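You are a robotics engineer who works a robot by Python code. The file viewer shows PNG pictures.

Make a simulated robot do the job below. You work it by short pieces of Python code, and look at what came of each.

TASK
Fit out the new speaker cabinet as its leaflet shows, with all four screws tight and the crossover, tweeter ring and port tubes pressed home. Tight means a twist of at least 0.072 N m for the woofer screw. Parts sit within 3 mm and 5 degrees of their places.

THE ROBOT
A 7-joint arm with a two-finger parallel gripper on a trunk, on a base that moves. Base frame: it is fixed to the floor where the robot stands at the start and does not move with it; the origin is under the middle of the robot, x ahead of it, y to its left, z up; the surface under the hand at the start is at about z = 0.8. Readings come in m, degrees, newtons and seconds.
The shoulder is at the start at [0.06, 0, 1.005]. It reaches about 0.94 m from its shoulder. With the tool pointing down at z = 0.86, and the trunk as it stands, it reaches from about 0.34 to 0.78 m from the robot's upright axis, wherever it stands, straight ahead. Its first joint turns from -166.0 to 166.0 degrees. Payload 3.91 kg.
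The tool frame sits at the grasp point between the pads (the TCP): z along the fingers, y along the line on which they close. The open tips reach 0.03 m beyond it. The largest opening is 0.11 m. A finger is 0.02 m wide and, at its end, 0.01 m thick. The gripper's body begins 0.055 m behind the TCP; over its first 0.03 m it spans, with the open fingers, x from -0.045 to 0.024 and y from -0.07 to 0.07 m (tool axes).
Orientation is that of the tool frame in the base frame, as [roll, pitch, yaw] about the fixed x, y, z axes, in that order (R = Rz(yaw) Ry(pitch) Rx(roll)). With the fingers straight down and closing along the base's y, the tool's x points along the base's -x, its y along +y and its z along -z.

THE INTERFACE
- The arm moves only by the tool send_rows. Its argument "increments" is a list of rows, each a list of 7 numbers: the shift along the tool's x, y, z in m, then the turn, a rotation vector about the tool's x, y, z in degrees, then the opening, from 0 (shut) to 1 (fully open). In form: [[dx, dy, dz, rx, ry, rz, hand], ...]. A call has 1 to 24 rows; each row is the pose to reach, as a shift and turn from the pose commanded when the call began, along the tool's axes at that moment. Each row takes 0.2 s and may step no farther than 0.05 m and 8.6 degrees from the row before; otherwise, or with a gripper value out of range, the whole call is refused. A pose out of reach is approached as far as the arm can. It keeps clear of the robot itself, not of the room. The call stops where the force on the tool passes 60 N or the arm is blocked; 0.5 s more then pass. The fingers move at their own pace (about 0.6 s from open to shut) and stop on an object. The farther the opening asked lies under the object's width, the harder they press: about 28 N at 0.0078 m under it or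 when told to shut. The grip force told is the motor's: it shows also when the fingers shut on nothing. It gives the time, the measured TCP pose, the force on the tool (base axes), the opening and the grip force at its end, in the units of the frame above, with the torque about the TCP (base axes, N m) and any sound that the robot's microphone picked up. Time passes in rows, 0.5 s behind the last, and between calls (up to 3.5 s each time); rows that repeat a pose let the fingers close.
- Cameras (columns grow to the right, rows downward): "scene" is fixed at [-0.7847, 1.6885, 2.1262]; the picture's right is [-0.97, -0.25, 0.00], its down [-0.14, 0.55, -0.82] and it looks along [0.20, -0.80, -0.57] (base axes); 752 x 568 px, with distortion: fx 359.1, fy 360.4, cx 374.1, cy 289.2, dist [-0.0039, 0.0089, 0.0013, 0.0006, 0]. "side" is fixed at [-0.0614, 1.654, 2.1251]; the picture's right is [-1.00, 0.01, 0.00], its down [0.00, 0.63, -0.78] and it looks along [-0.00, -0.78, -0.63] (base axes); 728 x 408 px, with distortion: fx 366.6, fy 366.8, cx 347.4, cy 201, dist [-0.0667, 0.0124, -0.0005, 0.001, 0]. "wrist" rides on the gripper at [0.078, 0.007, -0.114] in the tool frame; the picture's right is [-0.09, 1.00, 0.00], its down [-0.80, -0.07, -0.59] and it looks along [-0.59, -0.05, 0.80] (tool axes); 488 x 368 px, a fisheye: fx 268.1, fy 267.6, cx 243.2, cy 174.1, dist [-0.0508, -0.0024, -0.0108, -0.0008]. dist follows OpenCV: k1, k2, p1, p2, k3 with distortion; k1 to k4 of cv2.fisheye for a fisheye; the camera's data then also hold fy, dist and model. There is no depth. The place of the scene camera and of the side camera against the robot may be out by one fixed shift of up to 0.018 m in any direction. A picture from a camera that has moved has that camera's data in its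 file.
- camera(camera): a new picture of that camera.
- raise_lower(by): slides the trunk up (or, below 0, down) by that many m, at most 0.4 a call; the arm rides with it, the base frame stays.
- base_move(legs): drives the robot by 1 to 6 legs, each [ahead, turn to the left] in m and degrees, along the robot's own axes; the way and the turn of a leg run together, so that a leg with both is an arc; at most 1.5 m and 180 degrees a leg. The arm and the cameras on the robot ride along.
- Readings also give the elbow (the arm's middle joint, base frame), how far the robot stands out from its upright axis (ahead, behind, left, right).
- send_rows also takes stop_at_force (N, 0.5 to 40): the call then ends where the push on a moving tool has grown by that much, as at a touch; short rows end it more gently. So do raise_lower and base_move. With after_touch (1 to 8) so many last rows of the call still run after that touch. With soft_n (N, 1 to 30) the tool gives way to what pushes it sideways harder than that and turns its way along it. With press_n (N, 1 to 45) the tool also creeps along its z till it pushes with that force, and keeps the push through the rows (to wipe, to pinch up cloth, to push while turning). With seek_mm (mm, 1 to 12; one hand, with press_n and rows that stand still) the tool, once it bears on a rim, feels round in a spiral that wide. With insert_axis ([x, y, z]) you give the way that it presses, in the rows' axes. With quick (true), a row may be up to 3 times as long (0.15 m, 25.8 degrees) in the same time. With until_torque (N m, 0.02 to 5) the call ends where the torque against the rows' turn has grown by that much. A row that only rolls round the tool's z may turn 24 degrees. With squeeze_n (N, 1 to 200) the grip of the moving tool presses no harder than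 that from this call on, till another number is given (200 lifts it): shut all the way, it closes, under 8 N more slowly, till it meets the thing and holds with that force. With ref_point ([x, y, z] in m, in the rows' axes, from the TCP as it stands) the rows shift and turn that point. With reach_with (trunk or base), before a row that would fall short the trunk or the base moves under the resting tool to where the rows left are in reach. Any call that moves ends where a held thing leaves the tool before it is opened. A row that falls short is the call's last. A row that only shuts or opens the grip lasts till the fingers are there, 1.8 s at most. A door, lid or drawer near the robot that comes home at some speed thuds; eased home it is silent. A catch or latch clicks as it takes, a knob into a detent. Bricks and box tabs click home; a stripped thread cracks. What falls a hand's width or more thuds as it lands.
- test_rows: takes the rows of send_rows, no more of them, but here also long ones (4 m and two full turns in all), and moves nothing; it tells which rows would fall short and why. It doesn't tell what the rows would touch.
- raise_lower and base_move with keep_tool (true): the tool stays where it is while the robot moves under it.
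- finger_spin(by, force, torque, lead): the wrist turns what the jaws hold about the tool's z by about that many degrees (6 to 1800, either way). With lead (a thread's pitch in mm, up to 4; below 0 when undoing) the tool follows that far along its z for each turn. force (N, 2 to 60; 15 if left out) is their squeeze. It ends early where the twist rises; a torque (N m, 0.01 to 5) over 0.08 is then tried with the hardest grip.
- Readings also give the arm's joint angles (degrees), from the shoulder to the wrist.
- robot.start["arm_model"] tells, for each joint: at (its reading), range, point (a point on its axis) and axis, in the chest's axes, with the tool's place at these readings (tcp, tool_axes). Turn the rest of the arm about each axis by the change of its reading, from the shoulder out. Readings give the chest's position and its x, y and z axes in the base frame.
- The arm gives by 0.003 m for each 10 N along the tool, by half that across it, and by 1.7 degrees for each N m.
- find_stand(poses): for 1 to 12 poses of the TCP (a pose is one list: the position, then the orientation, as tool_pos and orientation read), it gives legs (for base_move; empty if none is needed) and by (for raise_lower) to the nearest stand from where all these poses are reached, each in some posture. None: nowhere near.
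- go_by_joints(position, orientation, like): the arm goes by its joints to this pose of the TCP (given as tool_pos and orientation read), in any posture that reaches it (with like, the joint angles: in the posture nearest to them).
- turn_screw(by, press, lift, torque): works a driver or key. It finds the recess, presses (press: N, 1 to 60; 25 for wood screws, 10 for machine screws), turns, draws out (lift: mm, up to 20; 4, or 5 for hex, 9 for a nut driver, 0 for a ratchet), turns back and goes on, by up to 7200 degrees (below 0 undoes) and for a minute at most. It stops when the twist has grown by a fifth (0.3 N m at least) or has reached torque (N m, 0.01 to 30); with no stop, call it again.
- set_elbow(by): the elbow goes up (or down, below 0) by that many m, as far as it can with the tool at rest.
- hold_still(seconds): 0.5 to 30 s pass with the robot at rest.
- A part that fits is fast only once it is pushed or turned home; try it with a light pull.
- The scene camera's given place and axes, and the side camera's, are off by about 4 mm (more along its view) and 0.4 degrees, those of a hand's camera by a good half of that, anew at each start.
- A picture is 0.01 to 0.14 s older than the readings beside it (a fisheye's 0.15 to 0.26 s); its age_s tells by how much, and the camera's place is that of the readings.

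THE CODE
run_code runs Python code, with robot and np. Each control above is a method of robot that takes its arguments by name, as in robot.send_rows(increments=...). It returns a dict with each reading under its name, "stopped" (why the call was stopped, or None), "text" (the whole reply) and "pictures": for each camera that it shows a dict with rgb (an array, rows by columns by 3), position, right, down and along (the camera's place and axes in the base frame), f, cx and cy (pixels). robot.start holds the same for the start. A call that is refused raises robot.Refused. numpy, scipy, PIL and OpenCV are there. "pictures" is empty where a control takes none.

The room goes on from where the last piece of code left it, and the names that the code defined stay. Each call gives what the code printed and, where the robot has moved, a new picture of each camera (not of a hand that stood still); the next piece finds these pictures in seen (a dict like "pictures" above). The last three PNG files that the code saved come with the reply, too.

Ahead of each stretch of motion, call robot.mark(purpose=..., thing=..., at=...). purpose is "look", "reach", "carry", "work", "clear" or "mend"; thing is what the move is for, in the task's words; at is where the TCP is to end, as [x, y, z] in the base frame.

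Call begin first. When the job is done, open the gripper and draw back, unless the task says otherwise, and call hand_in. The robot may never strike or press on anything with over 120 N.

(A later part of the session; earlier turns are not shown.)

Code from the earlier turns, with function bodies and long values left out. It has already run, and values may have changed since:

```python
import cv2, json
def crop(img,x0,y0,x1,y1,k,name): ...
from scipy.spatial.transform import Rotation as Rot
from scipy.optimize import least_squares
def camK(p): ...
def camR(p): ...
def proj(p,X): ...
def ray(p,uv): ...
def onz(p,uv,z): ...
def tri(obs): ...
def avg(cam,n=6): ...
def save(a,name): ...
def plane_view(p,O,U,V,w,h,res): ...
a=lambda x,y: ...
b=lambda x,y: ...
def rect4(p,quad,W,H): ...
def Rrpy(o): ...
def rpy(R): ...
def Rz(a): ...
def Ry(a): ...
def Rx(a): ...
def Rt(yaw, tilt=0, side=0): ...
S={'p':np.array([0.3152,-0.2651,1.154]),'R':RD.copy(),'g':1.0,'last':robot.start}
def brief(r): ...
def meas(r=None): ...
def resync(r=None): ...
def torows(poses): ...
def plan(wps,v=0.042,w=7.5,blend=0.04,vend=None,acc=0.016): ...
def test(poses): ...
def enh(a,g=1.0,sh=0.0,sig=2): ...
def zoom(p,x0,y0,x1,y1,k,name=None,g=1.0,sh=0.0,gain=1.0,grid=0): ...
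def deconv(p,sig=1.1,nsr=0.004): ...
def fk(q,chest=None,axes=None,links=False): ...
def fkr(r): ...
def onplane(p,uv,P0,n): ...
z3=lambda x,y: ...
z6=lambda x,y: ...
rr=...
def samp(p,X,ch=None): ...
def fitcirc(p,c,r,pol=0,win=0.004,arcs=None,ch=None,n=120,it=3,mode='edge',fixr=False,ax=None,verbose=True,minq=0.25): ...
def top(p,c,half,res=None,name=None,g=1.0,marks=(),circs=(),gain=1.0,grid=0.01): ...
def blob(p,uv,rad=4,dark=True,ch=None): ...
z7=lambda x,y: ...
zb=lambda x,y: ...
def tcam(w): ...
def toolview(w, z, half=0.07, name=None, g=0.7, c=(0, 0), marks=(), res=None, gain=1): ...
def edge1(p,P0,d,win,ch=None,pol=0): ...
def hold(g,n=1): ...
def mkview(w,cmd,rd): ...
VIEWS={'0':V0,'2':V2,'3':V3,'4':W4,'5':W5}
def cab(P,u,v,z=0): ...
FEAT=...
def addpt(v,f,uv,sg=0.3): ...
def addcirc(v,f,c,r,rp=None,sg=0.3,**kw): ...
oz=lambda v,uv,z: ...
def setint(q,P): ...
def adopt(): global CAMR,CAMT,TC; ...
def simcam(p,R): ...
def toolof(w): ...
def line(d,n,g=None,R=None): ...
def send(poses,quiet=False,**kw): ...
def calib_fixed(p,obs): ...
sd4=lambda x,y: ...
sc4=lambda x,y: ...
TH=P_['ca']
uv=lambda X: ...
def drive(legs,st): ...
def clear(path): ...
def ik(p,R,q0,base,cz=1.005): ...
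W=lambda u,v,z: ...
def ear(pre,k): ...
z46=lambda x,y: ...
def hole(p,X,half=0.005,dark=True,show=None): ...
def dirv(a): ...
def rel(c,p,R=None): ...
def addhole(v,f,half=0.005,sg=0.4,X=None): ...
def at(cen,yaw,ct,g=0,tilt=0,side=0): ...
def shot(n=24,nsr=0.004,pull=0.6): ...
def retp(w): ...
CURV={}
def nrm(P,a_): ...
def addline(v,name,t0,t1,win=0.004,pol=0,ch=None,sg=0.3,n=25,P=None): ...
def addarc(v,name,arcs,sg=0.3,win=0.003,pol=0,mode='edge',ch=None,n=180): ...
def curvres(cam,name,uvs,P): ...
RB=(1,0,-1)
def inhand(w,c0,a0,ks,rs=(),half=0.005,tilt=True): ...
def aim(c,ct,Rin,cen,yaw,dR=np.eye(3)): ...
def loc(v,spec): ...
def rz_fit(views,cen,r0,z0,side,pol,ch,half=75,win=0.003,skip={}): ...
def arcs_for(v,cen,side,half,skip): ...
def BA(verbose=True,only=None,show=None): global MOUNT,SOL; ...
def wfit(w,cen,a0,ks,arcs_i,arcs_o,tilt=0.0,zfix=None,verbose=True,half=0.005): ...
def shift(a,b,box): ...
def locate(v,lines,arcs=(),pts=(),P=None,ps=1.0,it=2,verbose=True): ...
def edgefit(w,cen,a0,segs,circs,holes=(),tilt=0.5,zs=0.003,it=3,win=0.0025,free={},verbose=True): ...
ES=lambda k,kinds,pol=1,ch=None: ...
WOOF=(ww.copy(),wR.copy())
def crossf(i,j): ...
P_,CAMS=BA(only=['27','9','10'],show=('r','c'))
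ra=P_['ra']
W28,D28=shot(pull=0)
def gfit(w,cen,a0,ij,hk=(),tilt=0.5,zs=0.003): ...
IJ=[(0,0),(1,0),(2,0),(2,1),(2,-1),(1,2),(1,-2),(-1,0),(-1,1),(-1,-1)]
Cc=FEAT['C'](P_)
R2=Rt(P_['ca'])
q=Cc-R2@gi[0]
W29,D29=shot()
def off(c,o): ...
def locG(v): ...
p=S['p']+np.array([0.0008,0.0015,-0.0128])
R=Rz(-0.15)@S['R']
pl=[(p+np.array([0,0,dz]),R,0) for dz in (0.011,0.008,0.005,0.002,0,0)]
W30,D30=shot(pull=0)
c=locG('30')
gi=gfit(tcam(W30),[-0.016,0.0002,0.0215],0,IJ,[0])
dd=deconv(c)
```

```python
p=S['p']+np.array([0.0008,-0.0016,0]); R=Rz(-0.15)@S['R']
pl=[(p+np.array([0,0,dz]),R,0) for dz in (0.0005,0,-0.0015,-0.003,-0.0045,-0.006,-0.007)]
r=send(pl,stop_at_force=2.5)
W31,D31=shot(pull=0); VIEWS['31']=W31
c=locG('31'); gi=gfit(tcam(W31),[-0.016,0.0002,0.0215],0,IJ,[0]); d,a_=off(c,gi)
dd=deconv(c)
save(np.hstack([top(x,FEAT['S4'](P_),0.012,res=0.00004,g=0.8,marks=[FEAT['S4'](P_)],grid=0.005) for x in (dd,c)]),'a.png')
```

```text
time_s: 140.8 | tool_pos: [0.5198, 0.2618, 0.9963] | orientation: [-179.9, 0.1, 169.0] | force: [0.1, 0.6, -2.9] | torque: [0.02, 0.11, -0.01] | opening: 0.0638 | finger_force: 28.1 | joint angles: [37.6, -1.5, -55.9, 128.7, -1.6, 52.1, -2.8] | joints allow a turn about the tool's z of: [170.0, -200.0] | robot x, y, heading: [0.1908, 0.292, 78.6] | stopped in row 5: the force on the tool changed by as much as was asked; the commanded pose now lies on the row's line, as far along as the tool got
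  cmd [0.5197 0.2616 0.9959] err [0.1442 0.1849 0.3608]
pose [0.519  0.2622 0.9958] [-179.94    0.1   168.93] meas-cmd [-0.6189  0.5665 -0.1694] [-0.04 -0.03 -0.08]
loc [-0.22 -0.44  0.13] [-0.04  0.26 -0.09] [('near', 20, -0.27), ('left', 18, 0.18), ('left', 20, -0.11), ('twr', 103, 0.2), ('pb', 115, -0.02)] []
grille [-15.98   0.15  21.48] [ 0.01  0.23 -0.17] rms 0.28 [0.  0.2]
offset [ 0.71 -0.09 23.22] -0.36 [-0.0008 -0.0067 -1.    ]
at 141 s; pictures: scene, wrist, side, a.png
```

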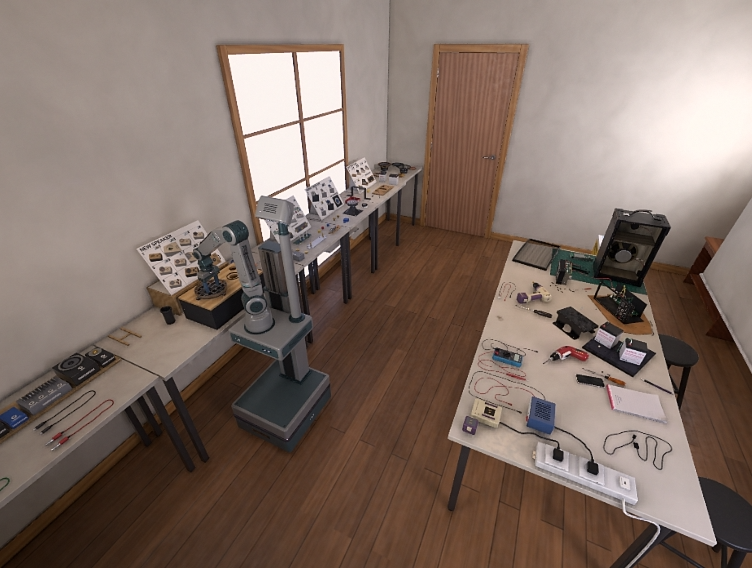

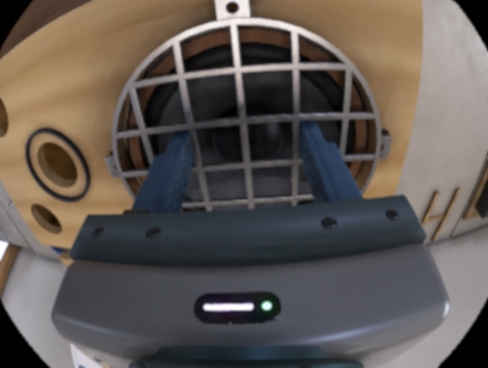

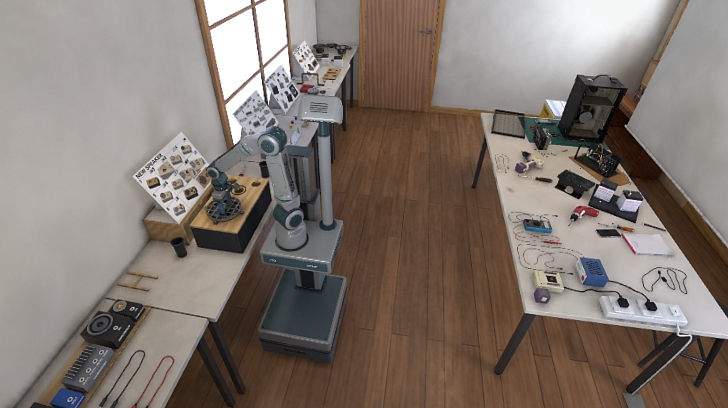

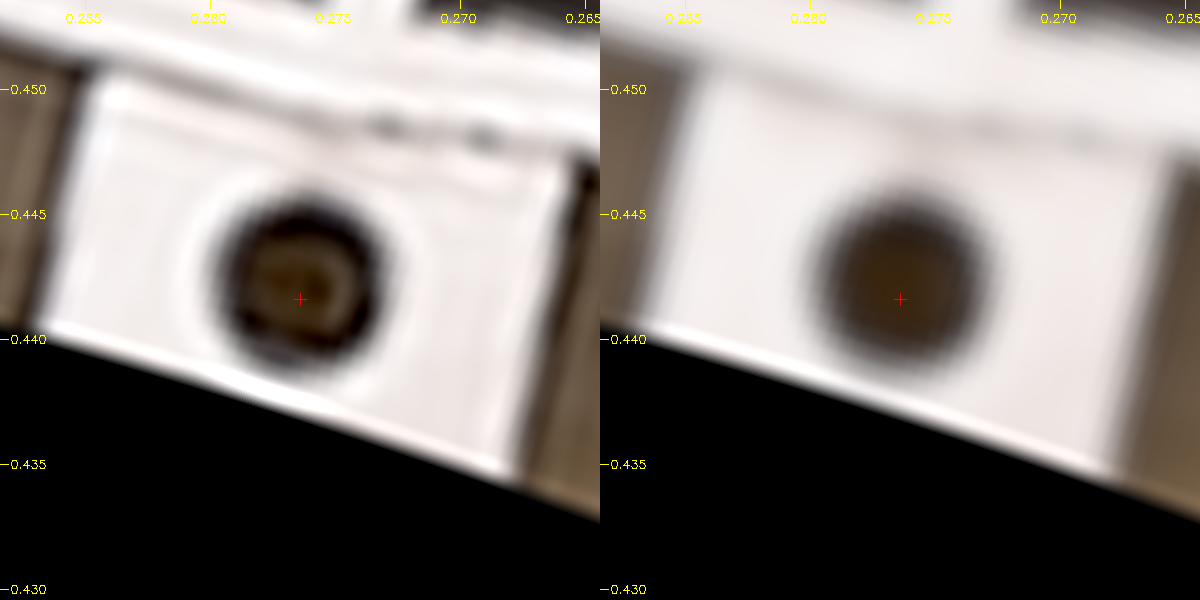

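```python
def zmark(w,c_,x0,y0,x1,y1,k,lines_,g=0.6):
    a=zoom(w,x0,y0,x1,y1,k,g=g).astype(np.uint8).copy()
    for X,col,txt in lines_:
        u=proj(c_,X); u=((u-[x0,y0]+.5)*k-.5).round().astype(int)
        for q_ in u: cv2.circle(a,tuple(q_),2,col,-1)
        if txt: cv2.putText(a,txt,tuple(u[-1]+[4,4]),0,0.45,col,1)
    return a
ims=[]
for sg,(x0,y0) in ((1,(365,118)),(-1,(100,138))):
    L=[([cab(P_,-0.0085,sg*0.1025,z)],(255,0,0),'%d'%(z*1000)) for z in (0,0.003,0.006,0.009,0.012)]
    ims.append(zmark(dd,c,x0,y0,x0+34,y0+46,20,L))
save(np.hstack(ims),'a.png')
c26=CAMS['26']; d26=deconv(c26,nsr=0.01)
L=[([cab(P_,-0.1025+0.0005,-0.0085+0.0007,z)],(255,0,0),'%d'%(z*1000)) for z in (0,0.003,0.006,0.009)]
L2=[([cab(P_,-0.0085,-0.1025,z)],(255,0,0),'%d'%(z*1000)) for z in (0,0.003,0.006,0.009)]
save(np.hstack([zmark(d26,c26,335,12,380,62,15,L),zmark(d26,c26,105,15,150,65,15,L2)]),'b.png')
c28=W28; L=[([np.array([P_['rx'],P_['ry'],z])+0.1025*dirv(ra+90)-0.0085*dirv(ra)],(255,0,0),'%.0f'%(z*1000)) for z in (0.798,0.801,0.804)]
save(zmark(D28,c28,365,118,399,164,20,L,g=0.9),'c.png')
```

```text
at 141 s; pictures: a.png, b.png, c.png
```

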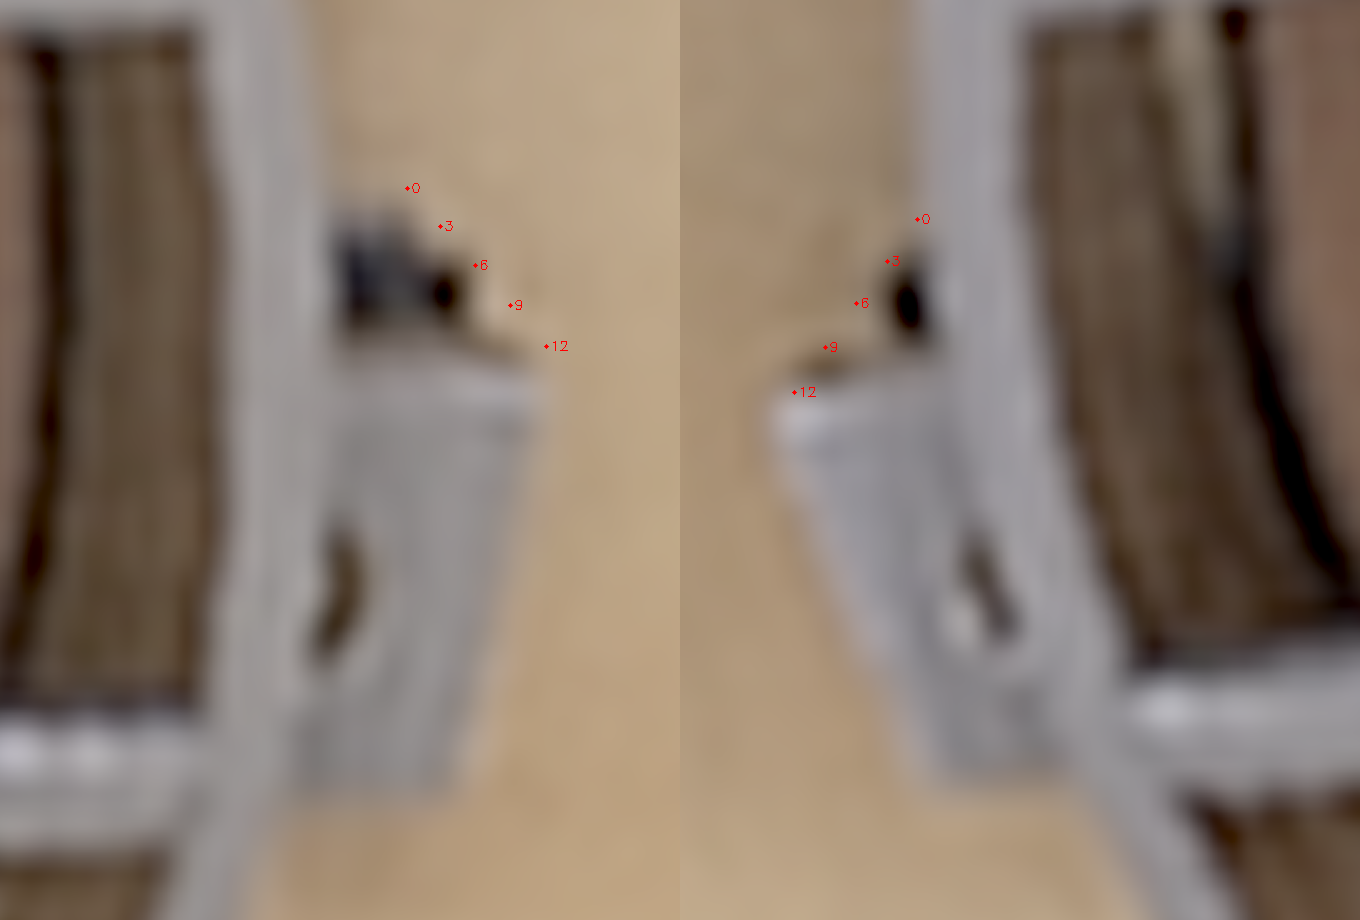

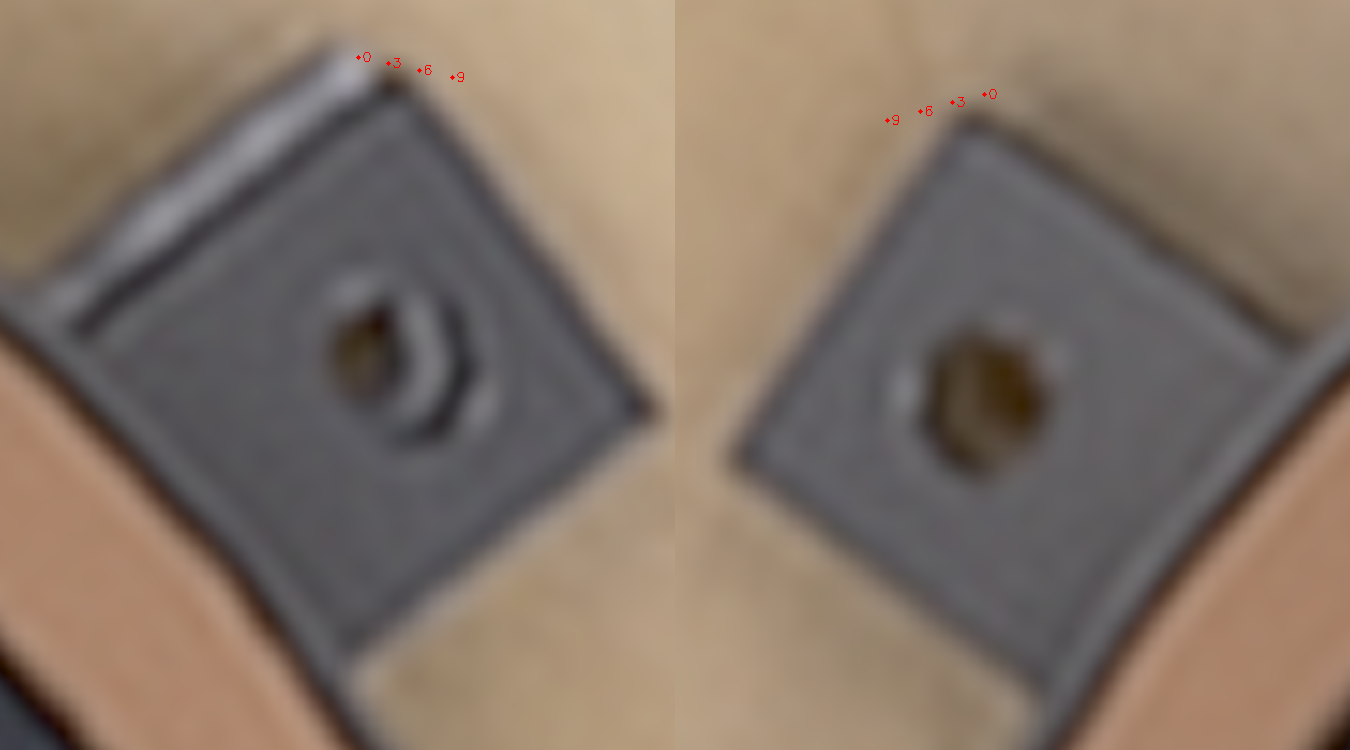

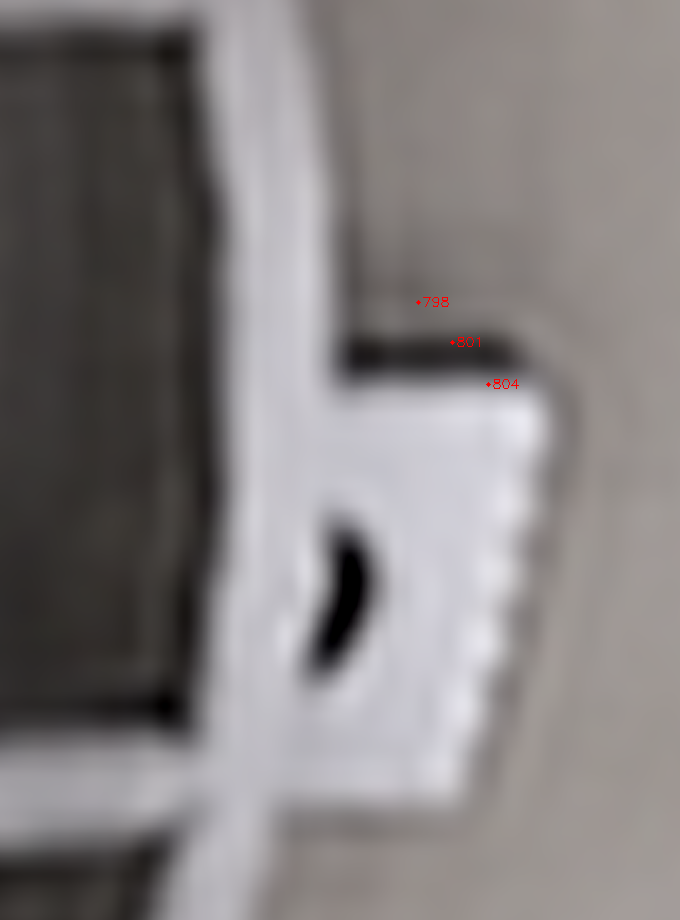

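```python
import matplotlib; matplotlib.use('Agg'); import matplotlib.pyplot as plt
Cw=WOOF[0].copy(); Cg=c['tp2']+c['tR2']@gi[0]
fig,ax=plt.subplots(3,1,figsize=(14,13)); rr=np.linspace(0.068,0.094,200)
def prof(w,cen,z,an): 
    X=np.array([cen[0],cen[1],z])+np.array([dirv(a_) for a_ in an])[:,None,:]*rr[None,:,None]
    return np.stack([samp(w,X,ch)[0].mean(0) for ch in ((1,0,0),(0,1,0),(0,0,1))],1)
for i,(w,cen,z,an,t) in enumerate(((d26,Cw,0.9615,np.arange(208,228,1.),'woofer alone 218'),(dd,Cw,0.9615,np.r_[np.arange(155,163,1.),np.arange(175,184,1.)],'with grille, about woofer centre'),(D28,[P_['rx'],P_['ry']],0.812,np.r_[np.arange(200,208,1.),np.arange(220,228,1.)],'grille alone'))):
    pr=prof(w,cen,z,an)
    for k,col in enumerate('rgb'): ax[i].plot(rr*1000,pr[:,k],col)
    ax[i].set_title(t); ax[i].set_xticks(np.arange(68,95)); ax[i].grid()
plt.tight_layout(); plt.savefig('a.png',dpi=80); plt.close()
c2,_,_=fitcirc(c,[Cw[0],Cw[1],0.9512+0.0125],0.0728,pol=1,ch=RB,arcs=[(120,138),(148,163),(175,190),(198,218)],fixr=True,win=0.002,n=240)
print('woofer',(c2-FEAT['C'](P_))*1000,'grille',(Cg-FEAT['C'](P_))*1000)
top(dd,FEAT['C'](P_)+np.array([-0.06,0.012,0.0105]),0.06,name='b.png',g=0.55)
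```

```text
Traceback (most recent call last):
  File "code69", line 2, in <module>
    import matplotlib; matplotlib.use('Agg'); import matplotlib.pyplot as plt
    ^^^^^^^^^^^^^^^^^
ModuleNotFoundError: No module named 'matplotlib'
at 141 s; pictures: none, as the robot has not moved
```

```python
Cw=WOOF[0].copy(); Cg=c['tp2']+c['tR2']@gi[0]
rr=np.arange(0.070,0.0921,0.0005)
def prof(w,cen,z,an): 
    X=np.array([cen[0],cen[1],z])+np.array([dirv(a_) for a_ in an])[:,None,:]*rr[None,:,None]
    return np.stack([samp(w,X,ch)[0].mean(0) for ch in ((1,0,0),(0,0,1))],1)
g28=W28['tp']+W28['tR']@np.array([-0.016,0.0004,0.021])
prs=[prof(d26,Cw,0.9615,np.arange(192,202,1.)),prof(dd,Cw,0.9615,np.arange(152,162,1.)),prof(dd,Cw,0.9615,np.arange(176,186,1.)),prof(D28,g28,0.812,np.r_[np.arange(200,208,1.),np.arange(220,228,1.)])]
for i,r_ in enumerate(rr): print('%.1f'%(r_*1000),*['  %3d %3d |'%tuple(p_[i]) for p_ in prs])
c2,_,_=fitcirc(c,[Cw[0],Cw[1],0.9512+0.0125],0.0728,pol=1,ch=RB,arcs=[(120,138),(148,163),(175,190),(198,218)],fixr=True,win=0.002,n=240)
print('woofer',(c2-FEAT['C'](P_))*1000,'grille',(Cg-FEAT['C'](P_))*1000)
top(dd,FEAT['C'](P_)+np.array([-0.045,0.008,0.0105]),0.075,name='b.png',g=0.55)
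```

```text
70.0    18  21 |    17  19 |    15  17 |    97  87 |
70.5    16  19 |    17  19 |    16  20 |    95  86 |
71.0    13  16 |    16  18 |    14  18 |    94  85 |
71.5     5   6 |     9  10 |     6   7 |    94  85 |
72.0     7   0 |     8   4 |     8   3 |    93  84 |
72.5    37  15 |    29  16 |    34  19 |    92  83 |
73.0    82  42 |    58  34 |    64  37 |    92  83 |
73.5   115  60 |    76  43 |    79  44 |    91  82 |
74.0   124  61 |    79  41 |    82  42 |    91  82 |
74.5   121  55 |    78  38 |    82  40 |    91  82 |
75.0   119  54 |    78  37 |    83  40 |    91  82 |
75.5   120  55 |    79  38 |    84  41 |    91  82 |
76.0   121  55 |    80  39 |    84  41 |    91  82 |
76.5   121  55 |    79  39 |    84  41 |    91  82 |
77.0   120  55 |    79  39 |    84  41 |    91  82 |
77.5   120  55 |    79  39 |    83  40 |    90  82 |
78.0   122  56 |    80  40 |    83  40 |    89  80 |
78.5   122  56 |    80  39 |    84  41 |    87  78 |
79.0   120  54 |    79  39 |    83  40 |    85  77 |
79.5   121  56 |    78  39 |    80  39 |    83  75 |
80.0   124  64 |    74  38 |    78  40 |    79  72 |
80.5   105  56 |    63  35 |    67  38 |    75  67 |
81.0    58  27 |    47  29 |    47  28 |    70  63 |
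81.5    31  17 |    35  25 |    39  29 |    62  55 |
82.0    50  46 |    45  38 |    53  46 |    58  52 |
82.5    72  68 |    84  76 |    67  59 |    59  54 |
83.0    74  64 |   148 138 |    97  89 |    47  41 |
83.5    77  55 |   213 202 |   167 158 |    39  33 |
84.0    87  54 |   247 235 |   235 226 |    78  70 |
84.5    93  53 |   246 235 |   254 245 |   132 123 |
85.0    95  53 |   236 226 |   243 234 |   154 144 |
85.5    98  54 |   238 229 |   236 228 |   153 142 |
86.0   101  56 |   249 240 |   244 236 |   150 139 |
86.5   105  58 |   248 237 |   253 244 |   153 142 |
87.0   109  61 |   201 187 |   234 223 |   157 147 |
87.5   111  62 |   118  98 |   167 152 |   149 139 |
88.0   113  62 |    68  39 |    82  63 |   114 105 |
88.5   114  63 |    80  44 |    50  24 |    83  74 |
89.0   115  63 |   101  61 |    70  40 |    81  72 |
89.5   116  64 |   100  60 |    85  54 |    89  80 |
90.0   116  64 |    98  57 |    80  49 |    89  79 |
90.5   117  64 |   105  62 |    80  47 |    91  81 |
91.0   117  64 |   109  66 |    85  51 |    96  86 |
91.5   117  64 |   110  66 |    88  53 |   100  90 |
92.0   117  64 |   112  67 |    90  53 |   104  94 |
circ [0.5341 0.2594 0.9637] r 0.0728 n 42 mad 0.10
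woofer [ 0.3741  0.604  12.5478] grille [ 0.7079 -0.0857 23.2243]
at 141 s; pictures: b.png
```

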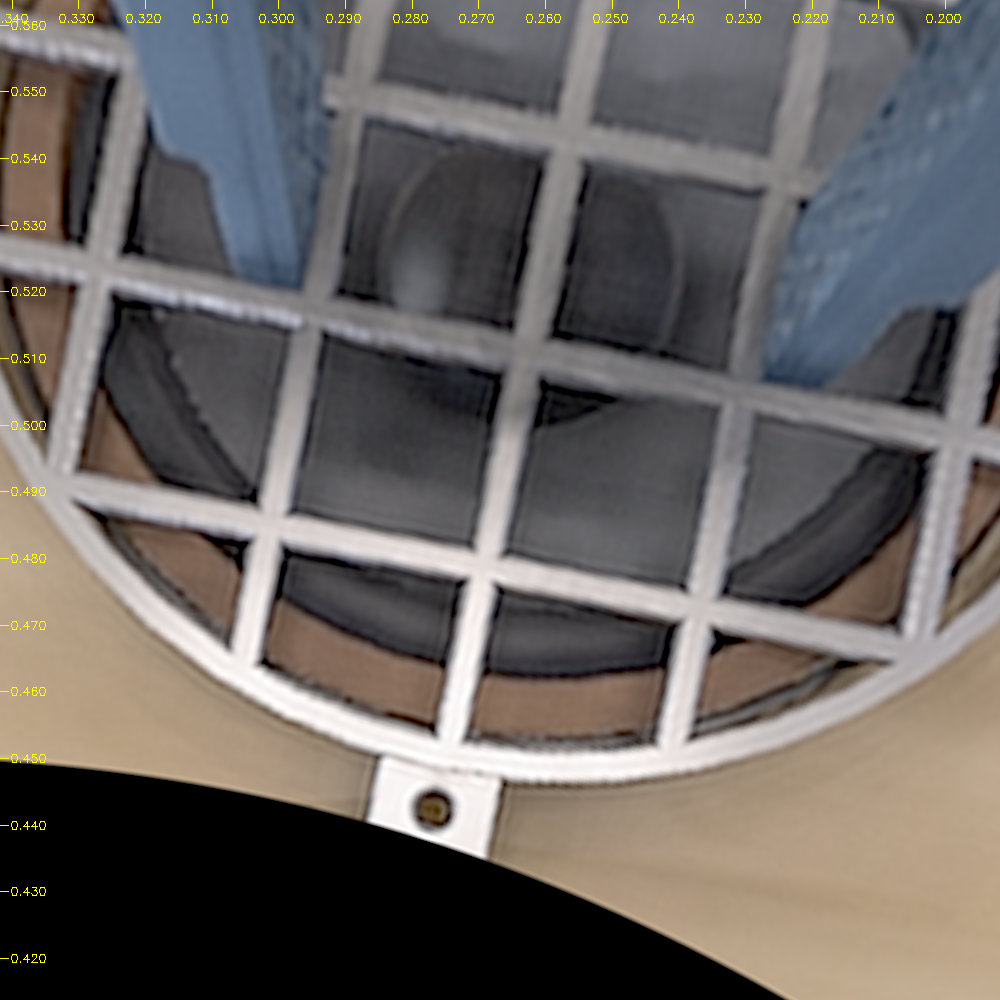

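```python
robot.mark(purpose='work',thing='grille',at=[S['p'][0],S['p'][1],0.9915])
p=S['p'].copy(); R=S['R']
pl=[(p+np.array([-0.0006,0.0008,0])*min(1,(i+1)/4),Rz(0.25*min(1,(i+1)/4))@R,0) for i in range(8)]
r=send(pl,press_n=4)
W32,D32=shot(pull=0); VIEWS['32']=W32
c=locG('32'); gi=gfit(tcam(W32),[-0.016,0.0002,0.0215],0,IJ,[0]); d,a_=off(c,gi); dd=deconv(c)
c2,_,_=fitcirc(c,[Cw[0],Cw[1],0.9512+0.0125],0.0728,pol=1,ch=RB,arcs=[(120,138),(148,163),(175,190),(198,218)],fixr=True,win=0.002,n=240); print('woofer',(c2-FEAT['C'](P_))*1000)
ims=[]
for sg,(x0,y0) in ((1,(365,118)),(-1,(100,138))):
    L=[([cab(P_,-0.0085,sg*0.1025,z)],(255,0,0),'%d'%(z*1000)) for z in (0,0.003,0.006,0.009,0.012)]
    ims.append(zmark(dd,c,x0,y0,x0+34,y0+46,14,L))
save(np.hstack(ims),'a.png')
```

```text
time_s: 142.6 | tool_pos: [0.5209, 0.2621, 0.9932] | orientation: [179.8, 0.0, 168.8] | force: [0.8, -1.0, 1.4] | mean force: [0.7, -0.61, 2.13] | torque: [0.18, -0.02, -0.05] | opening: 0.0638 | finger_force: 28.2 | joint angles: [37.8, -1.0, -56.1, 128.9, -0.8, 51.6, -3.6] | joints allow a turn about the tool's z of: [170.0, -200.0] | robot x, y, heading: [0.1908, 0.292, 78.6]
  cmd [0.5191 0.2624 0.9928] err [ 1.8408 -0.313   0.4217]
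pose [0.52   0.2624 0.9928] [179.81   0.02 168.82] meas-cmd [ 0.9008 -0.044   0.0414] [ 0.22  0.   -0.44]
loc [-1.03 -0.57  0.02] [ 0.05  0.08 -0.01] [('near', 20, -0.14), ('left', 14, -0.0), ('left', 20, 0.03), ('twr', 112, 0.2), ('pb', 114, -0.03)] []
grille [-15.97   0.18  21.46] [-0.04  0.19 -0.1 ] rms 0.42 [0.  0.4]
offset [ 0.87  0.12 20.21] -0.35 [ 0.0008  0.0004 -1.    ]
circ [0.5342 0.2594 0.9637] r 0.0728 n 42 mad 0.10
woofer [ 0.416   0.5591 12.5478]
at 143 s; pictures: scene, wrist, side, a.png
```

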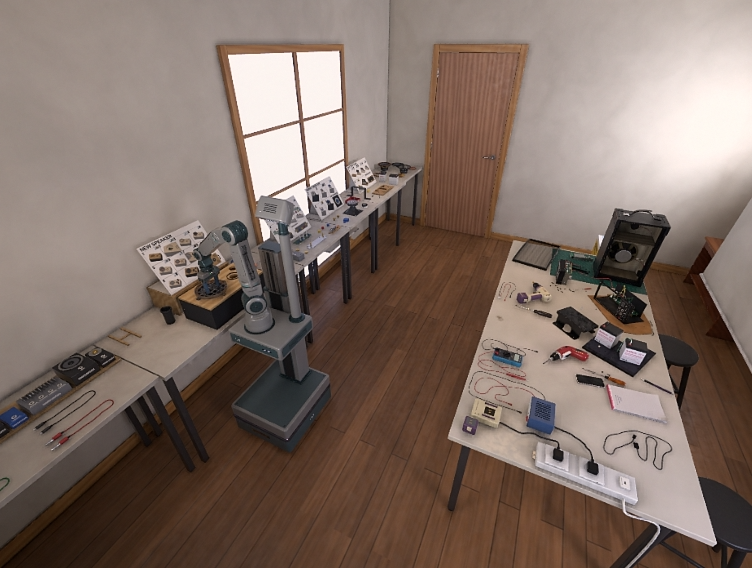

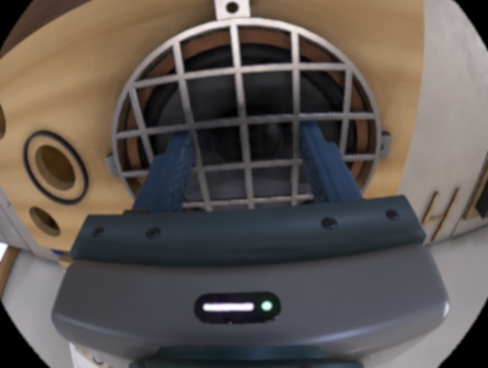

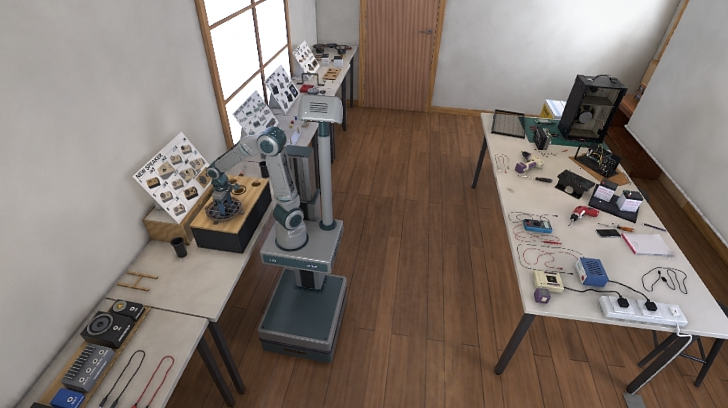

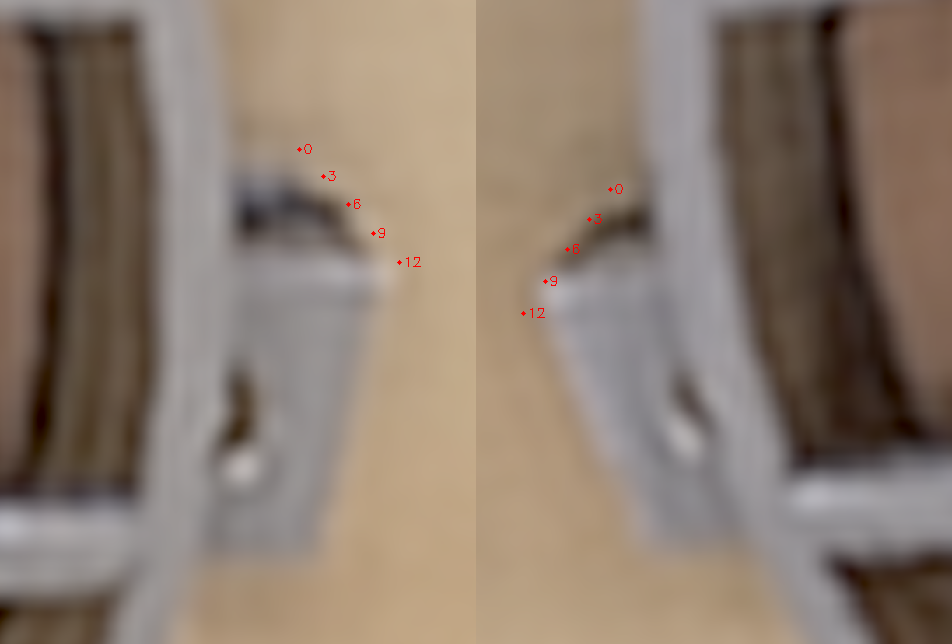

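```python
p=S['p']+np.array([-0.0003,0.0001,0]); R=Rz(0.2)@S['R']
r=send([(p+np.array([0,0,dz]),R,0) for dz in (0.0015,0.0022,0.0022,0.0015,0.001,0.001)])
W33,D33=shot(pull=0); VIEWS['33']=W33
c=locG('33'); gi=gfit(tcam(W33),[-0.016,0.0002,0.0215],0,IJ,[0]); d,a_=off(c,gi); dd=deconv(c)
c2,_,_=fitcirc(c,[Cw[0],Cw[1],0.9512+0.0125],0.0728,pol=1,ch=RB,arcs=[(120,138),(148,163),(175,190),(198,218)],fixr=True,win=0.002,n=240); print('woofer',(c2-FEAT['C'](P_))*1000)
save(np.hstack([top(x,FEAT['S4'](P_),0.012,res=0.00004,g=0.6,marks=[FEAT['S4'](P_)],grid=0.005) for x in (dd,c)]),'a.png')
```

```text
time_s: 143.9 | tool_pos: [0.5178, 0.2619, 0.993] | orientation: [179.8, 0.0, 169.3] | force: [0.2, -0.2, -1.1] | torque: [-0.01, 0.05, 0.0] | opening: 0.0638 | finger_force: 28.1 | joint angles: [37.8, -1.1, -56.1, 129.0, -0.9, 51.7, -4.0] | joints allow a turn about the tool's z of: [170.0, -200.0] | robot x, y, heading: [0.1908, 0.292, 78.6]
  cmd [0.5188 0.2625 0.9938] err [-0.9592 -0.613  -0.7783]
pose [0.5183 0.2625 0.9929] [179.83   0.05 169.29] meas-cmd [-0.4267 -0.0064 -0.9204] [ 0.19 -0.02 -0.17]
loc [-0.27 -0.5   0.17] [-0.01  0.31 -0.08] [('near', 20, -0.32), ('left', 16, 0.19), ('left', 20, -0.11), ('twr', 105, 0.22), ('pb', 114, 0.01)] []
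grille [-15.97   0.18  21.41] [-0.03  0.19 -0.16] rms 0.37 [-0.1  0.3]
offset [-0.06  0.41 20.39] 0.03 [-0.0019 -0.0011 -1.    ]
circ [0.5342 0.2595 0.9637] r 0.0728 n 43 mad 0.10
woofer [ 0.4701  0.6149 12.5478]
at 144 s; pictures: scene, wrist, side, a.png
```

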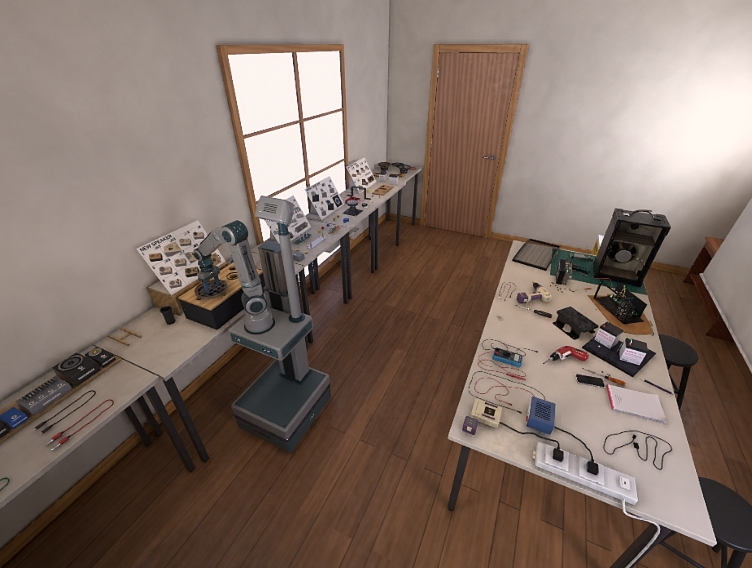

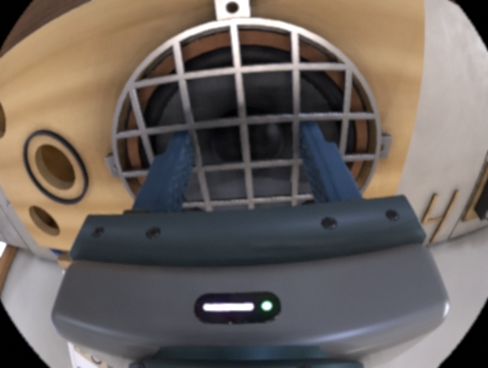

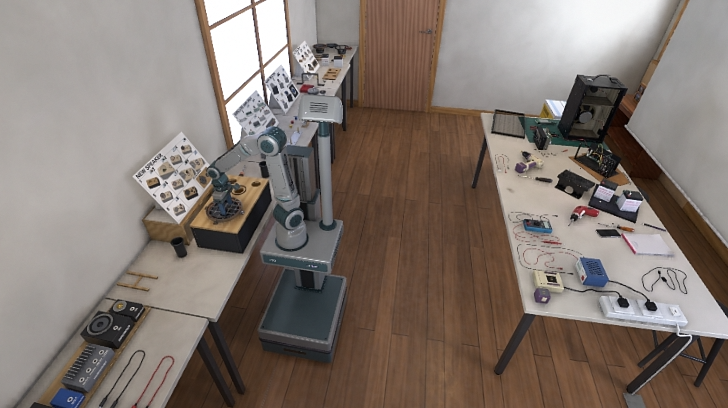

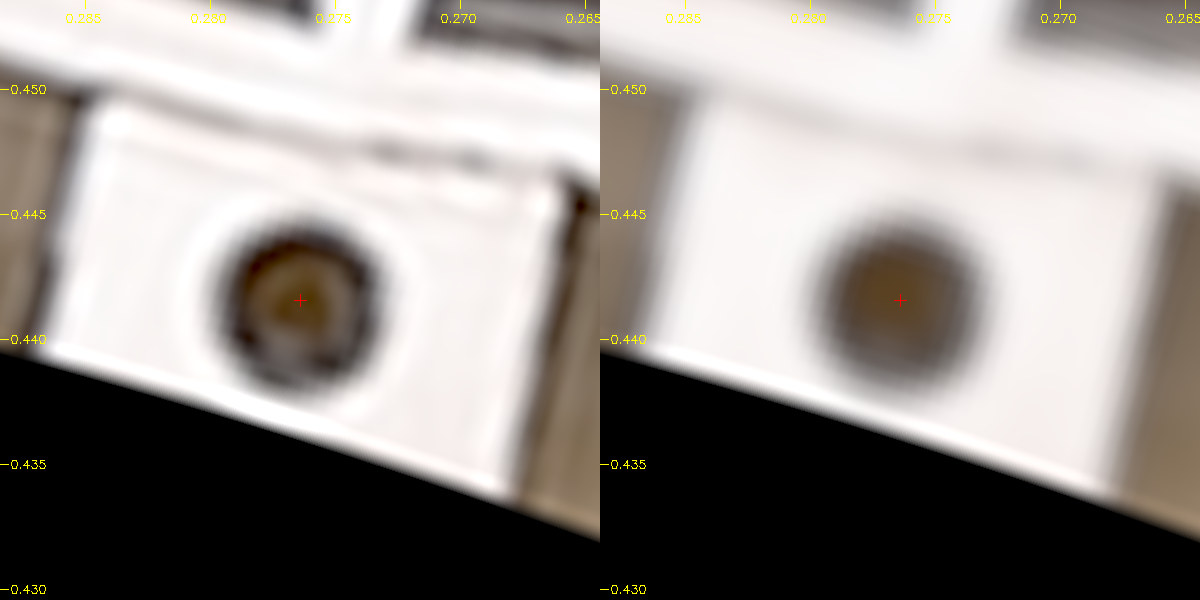

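```python
robot.mark(purpose='clear',thing='grille',at=[0.515,0.255,1.06])
p=S['p']+np.array([0,0,-0.0005]); R=S['R']
r=send([(p,R,0.67),(p+np.array([0,0,0.002]),R,0.67),(p+np.array([0,0,0.008]),R,0.67),(p+np.array([0,0,0.022]),R,0.67),(p+np.array([-0.001,-0.002,0.042]),R,0.6),(p+np.array([-0.003,-0.006,0.06]),R,0.5),(p+np.array([-0.004,-0.008,0.068]),R,0.45)])
W34,D34=shot(12); VIEWS['34']=W34
robot.mark(purpose='reach',thing='woofer screw',at=[0.36,-0.33,0.85])
r=robot.base_move(legs=[[-0.29,0]]); S['last']=r; print(r['text']); resync()
W35,D35=shot(pull=1.0); VIEWS['35']=W35
zoom(D34,0,0,488,230,3,'a.png',g=0.7); zoom(D35,0,0,488,230,3,'b.png',g=0.7)
```

```text
time_s: 146.1 | tool_pos: [0.5139, 0.2538, 1.0578] | orientation: [179.9, 0.1, 169.3] | force: [0.1, -0.6, -0.5] | torque: [-0.02, -0.02, -0.01] | opening: 0.0497 | finger_force: 0.1 | joint angles: [38.1, -9.9, -52.0, 122.4, -8.5, 63.9, 3.4] | joints allow a turn about the tool's z of: [170.0, -120.0] | robot x, y, heading: [0.1908, 0.292, 78.6]
  cmd [0.5148 0.2545 1.0613] err [-0.8592 -0.713  -3.4783]
pose [0.5144 0.2545 1.0584] [179.88   0.07 169.28] meas-cmd [-0.3762 -0.0087 -2.8519] [ 0.14 -0.03 -0.18]
time_s: 148.3
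tool_pos: [0.4558, -0.0299, 1.0592]
orientation: [179.7, 0.1, 169.2]
force: [0.1, 0.1, 0.0]
torque: [0.02, 0.01, 0.01]
opening: 0.0497
finger_force: 0.0
joint angles: [38.0, -9.9, -52.0, 122.4, -8.5, 63.9, 3.4]
elbow: [0.1271, 0.0155, 1.3823]
trunk travel left (down, up): [-0.45, 0.16]
robot x, y, heading: [0.1311, 0.0063, 78.3]
stands out: [0.254, 0.256, 0.258, 0.373]
chest position: [0.1293, 0.0071, 1.006]
chest axes: [[0.1996, 0.9799, 0.0002], [-0.9799, 0.1996, 0.0], [0.0, -0.0002, 1.0]]
pose [ 0.4565 -0.0303  1.0586] [179.78   0.1  169.2 ] meas-cmd [ 0.6734 -0.3772 -0.6422] [-0.08  0.02  0.  ]
at 148 s; pictures: scene, wrist, side, a.png, b.png
```

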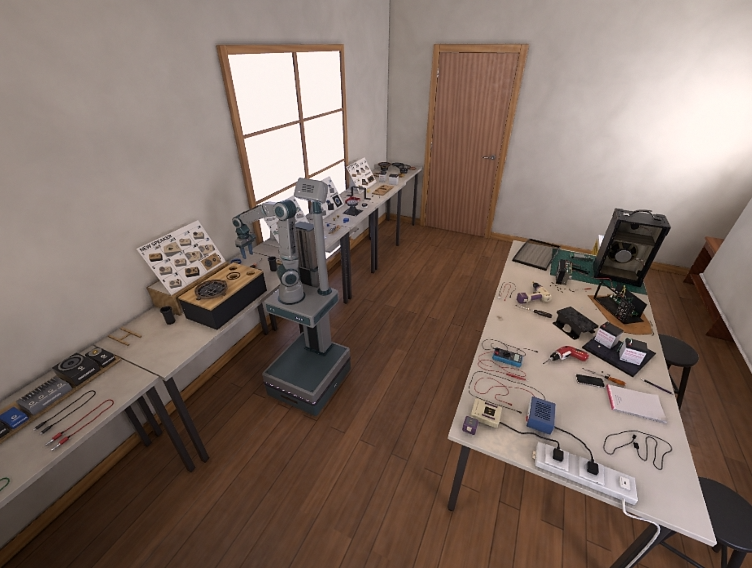

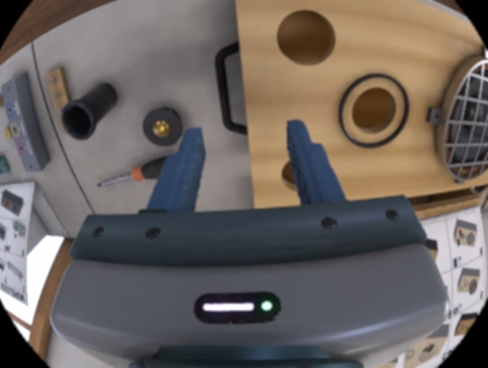

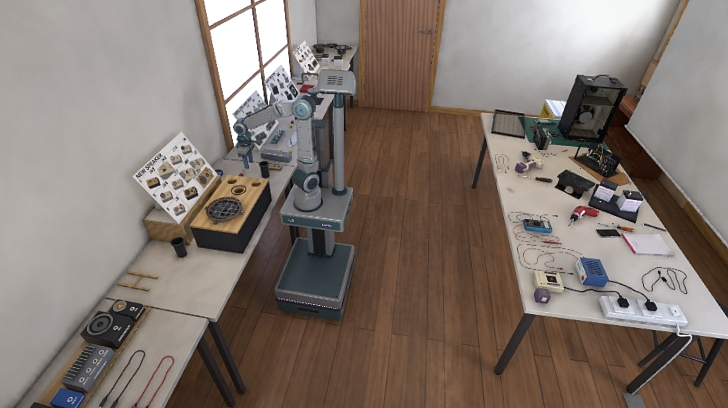

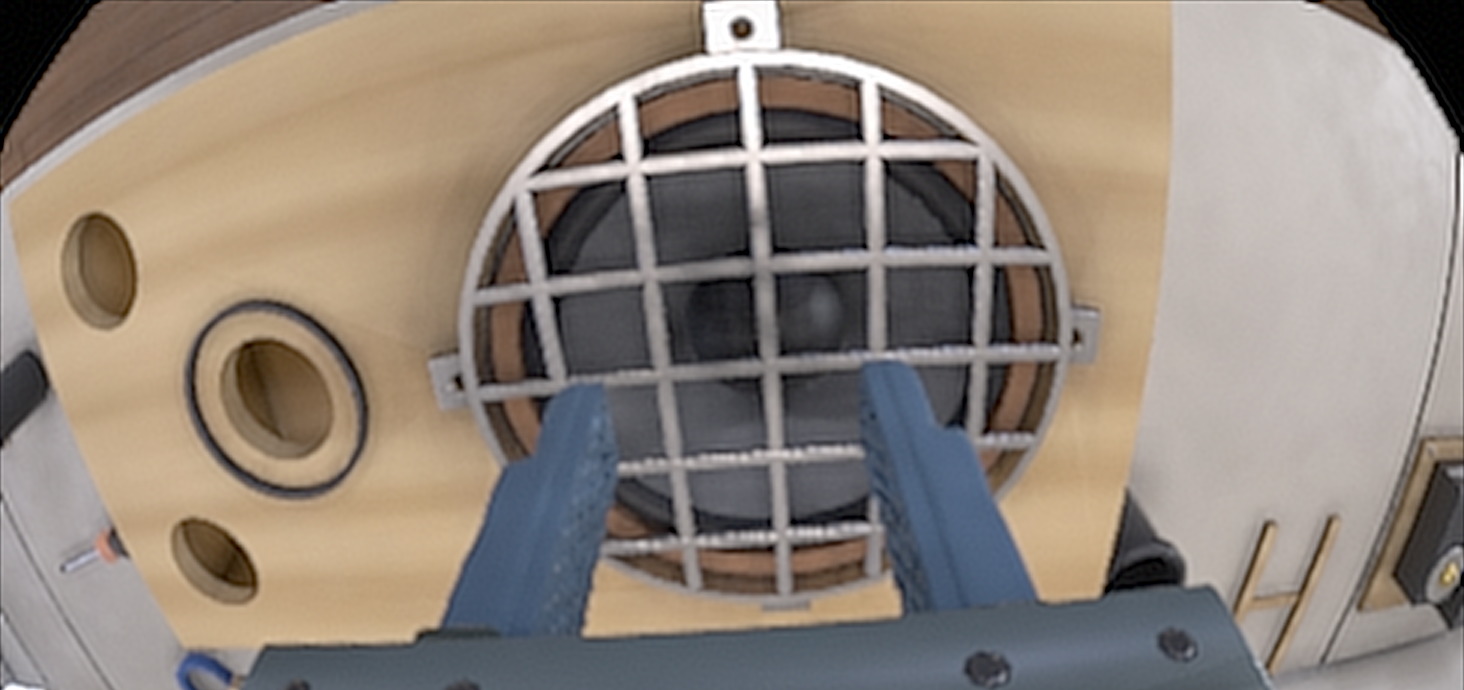

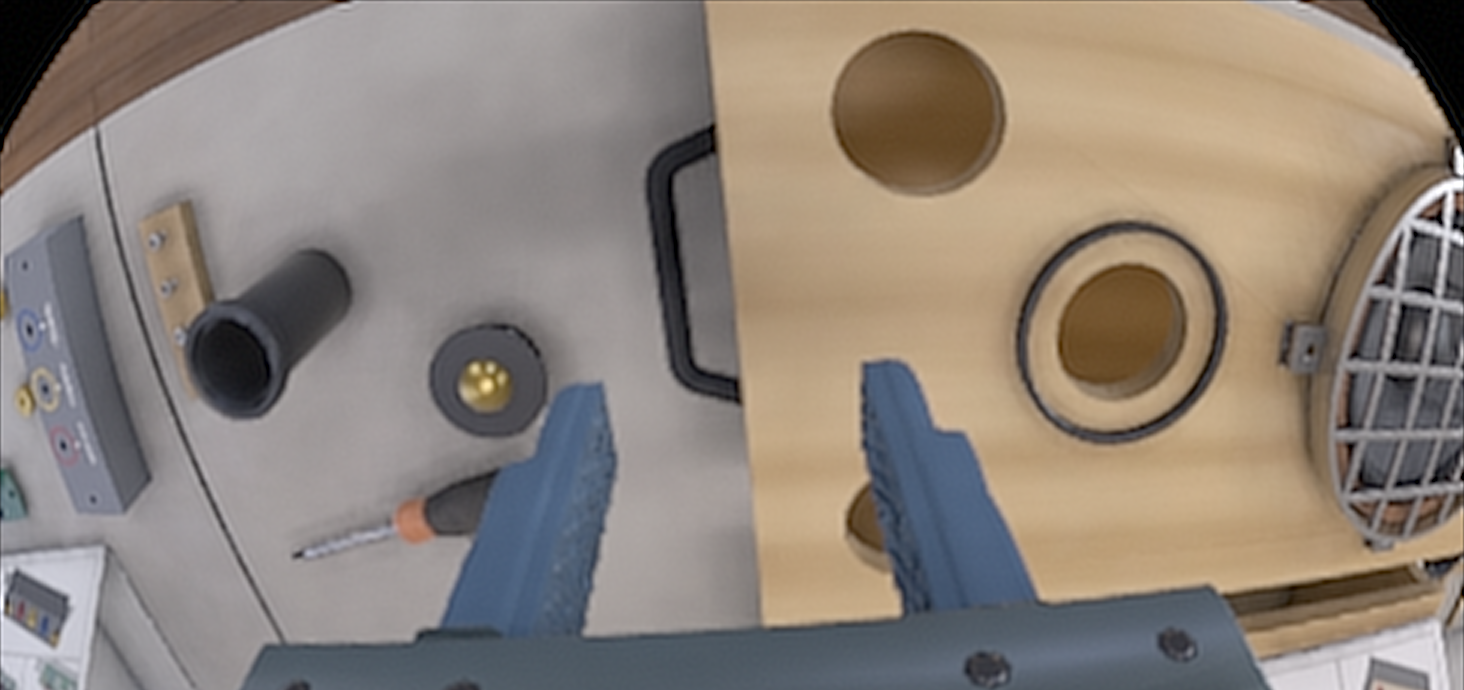

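```python
for z in (0.815,0.82,0.825): print(z,onz(CAMS['0'],[zb(159,240),zb(151,348),zb(143,456),zb(134,558)],z)[:,:2].tolist())
for u,v in ((zb(159,240),z3(156,241)),(zb(151,348),z3(167,288)),(zb(143,456),z3(179,336))): print(tri([(CAMS['0'],u),(W35,v)]))
R=Rt(TH); g=np.array([0.358,-0.331,0.885])
robot.mark(purpose='reach',thing='woofer screw',at=[g[0],g[1],0.845])
pl=plan([([0.375,-0.30,0.99],R,0.2),(g,R,0.16)],blend=0.05,acc=0.013,vend=0.005); pl+=[pl[-1]]*2; test(pl)
r=send(pl)
W36,D36=shot(40); VIEWS['36']=W36
zoom(D36,0,0,488,230,3,'a.png',g=0.7); zoom(D36,205,80,285,215,8,'b.png',g=0.8)
```

```text
0.815 [[0.3625682946555464, -0.3331574543311807], [0.39154327584417403, -0.3393064399745287], [0.42158370499391845, -0.3458977982952031], [0.45117772278455226, -0.35299537781633517]]
0.82 [[0.3611839800283058, -0.33233182690330015], [0.38983926315448614, -0.3384129671601957], [0.4195482385258229, -0.3449315991356726], [0.4488157280579531, -0.3519508668744363]]
0.825 [[0.3597996654010652, -0.33150619947541965], [0.38813525046479824, -0.3375194943458627], [0.4175127720577274, -0.3439653999761421], [0.44645373333135396, -0.3509063559325374]]
(array([ 0.3614, -0.3324,  0.8197]), [[-0.0, 0.1], [0.0, -0.1]])
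(array([ 0.39  , -0.3384,  0.8208]), [[-0.1, 0.2], [0.0, -0.2]])
(array([ 0.4191, -0.3447,  0.8227]), [[-0.1, 0.4], [0.0, -0.4]])
14 rows: every row is in reach
time_s: 151.5 | tool_pos: [0.3585, -0.3313, 0.8847] | orientation: [-179.7, 0.1, 169.2] | force: [0.0, 0.5, 0.4] | mean force: [-0.15, -0.13, -0.24] | torque: [0.0, -0.02, 0.0] | opening: 0.0185 | finger_force: 0.0 | joint angles: [100.2, 35.2, -50.8, 114.5, 37.1, 47.6, -82.9] | joints allow a turn about the tool's z of: [280.0, -120.0] | robot x, y, heading: [0.1311, 0.0062, 78.3]
  cmd [ 0.358 -0.331  0.885] err [ 0.5 -0.3 -0.3]
pose [ 0.3583 -0.331   0.8843] [-179.68    0.15  169.19] meas-cmd [ 0.275   0.0117 -0.7021] [-0.34 -0.09 -0.08]
at 152 s; pictures: scene, wrist, side, a.png, b.png
```

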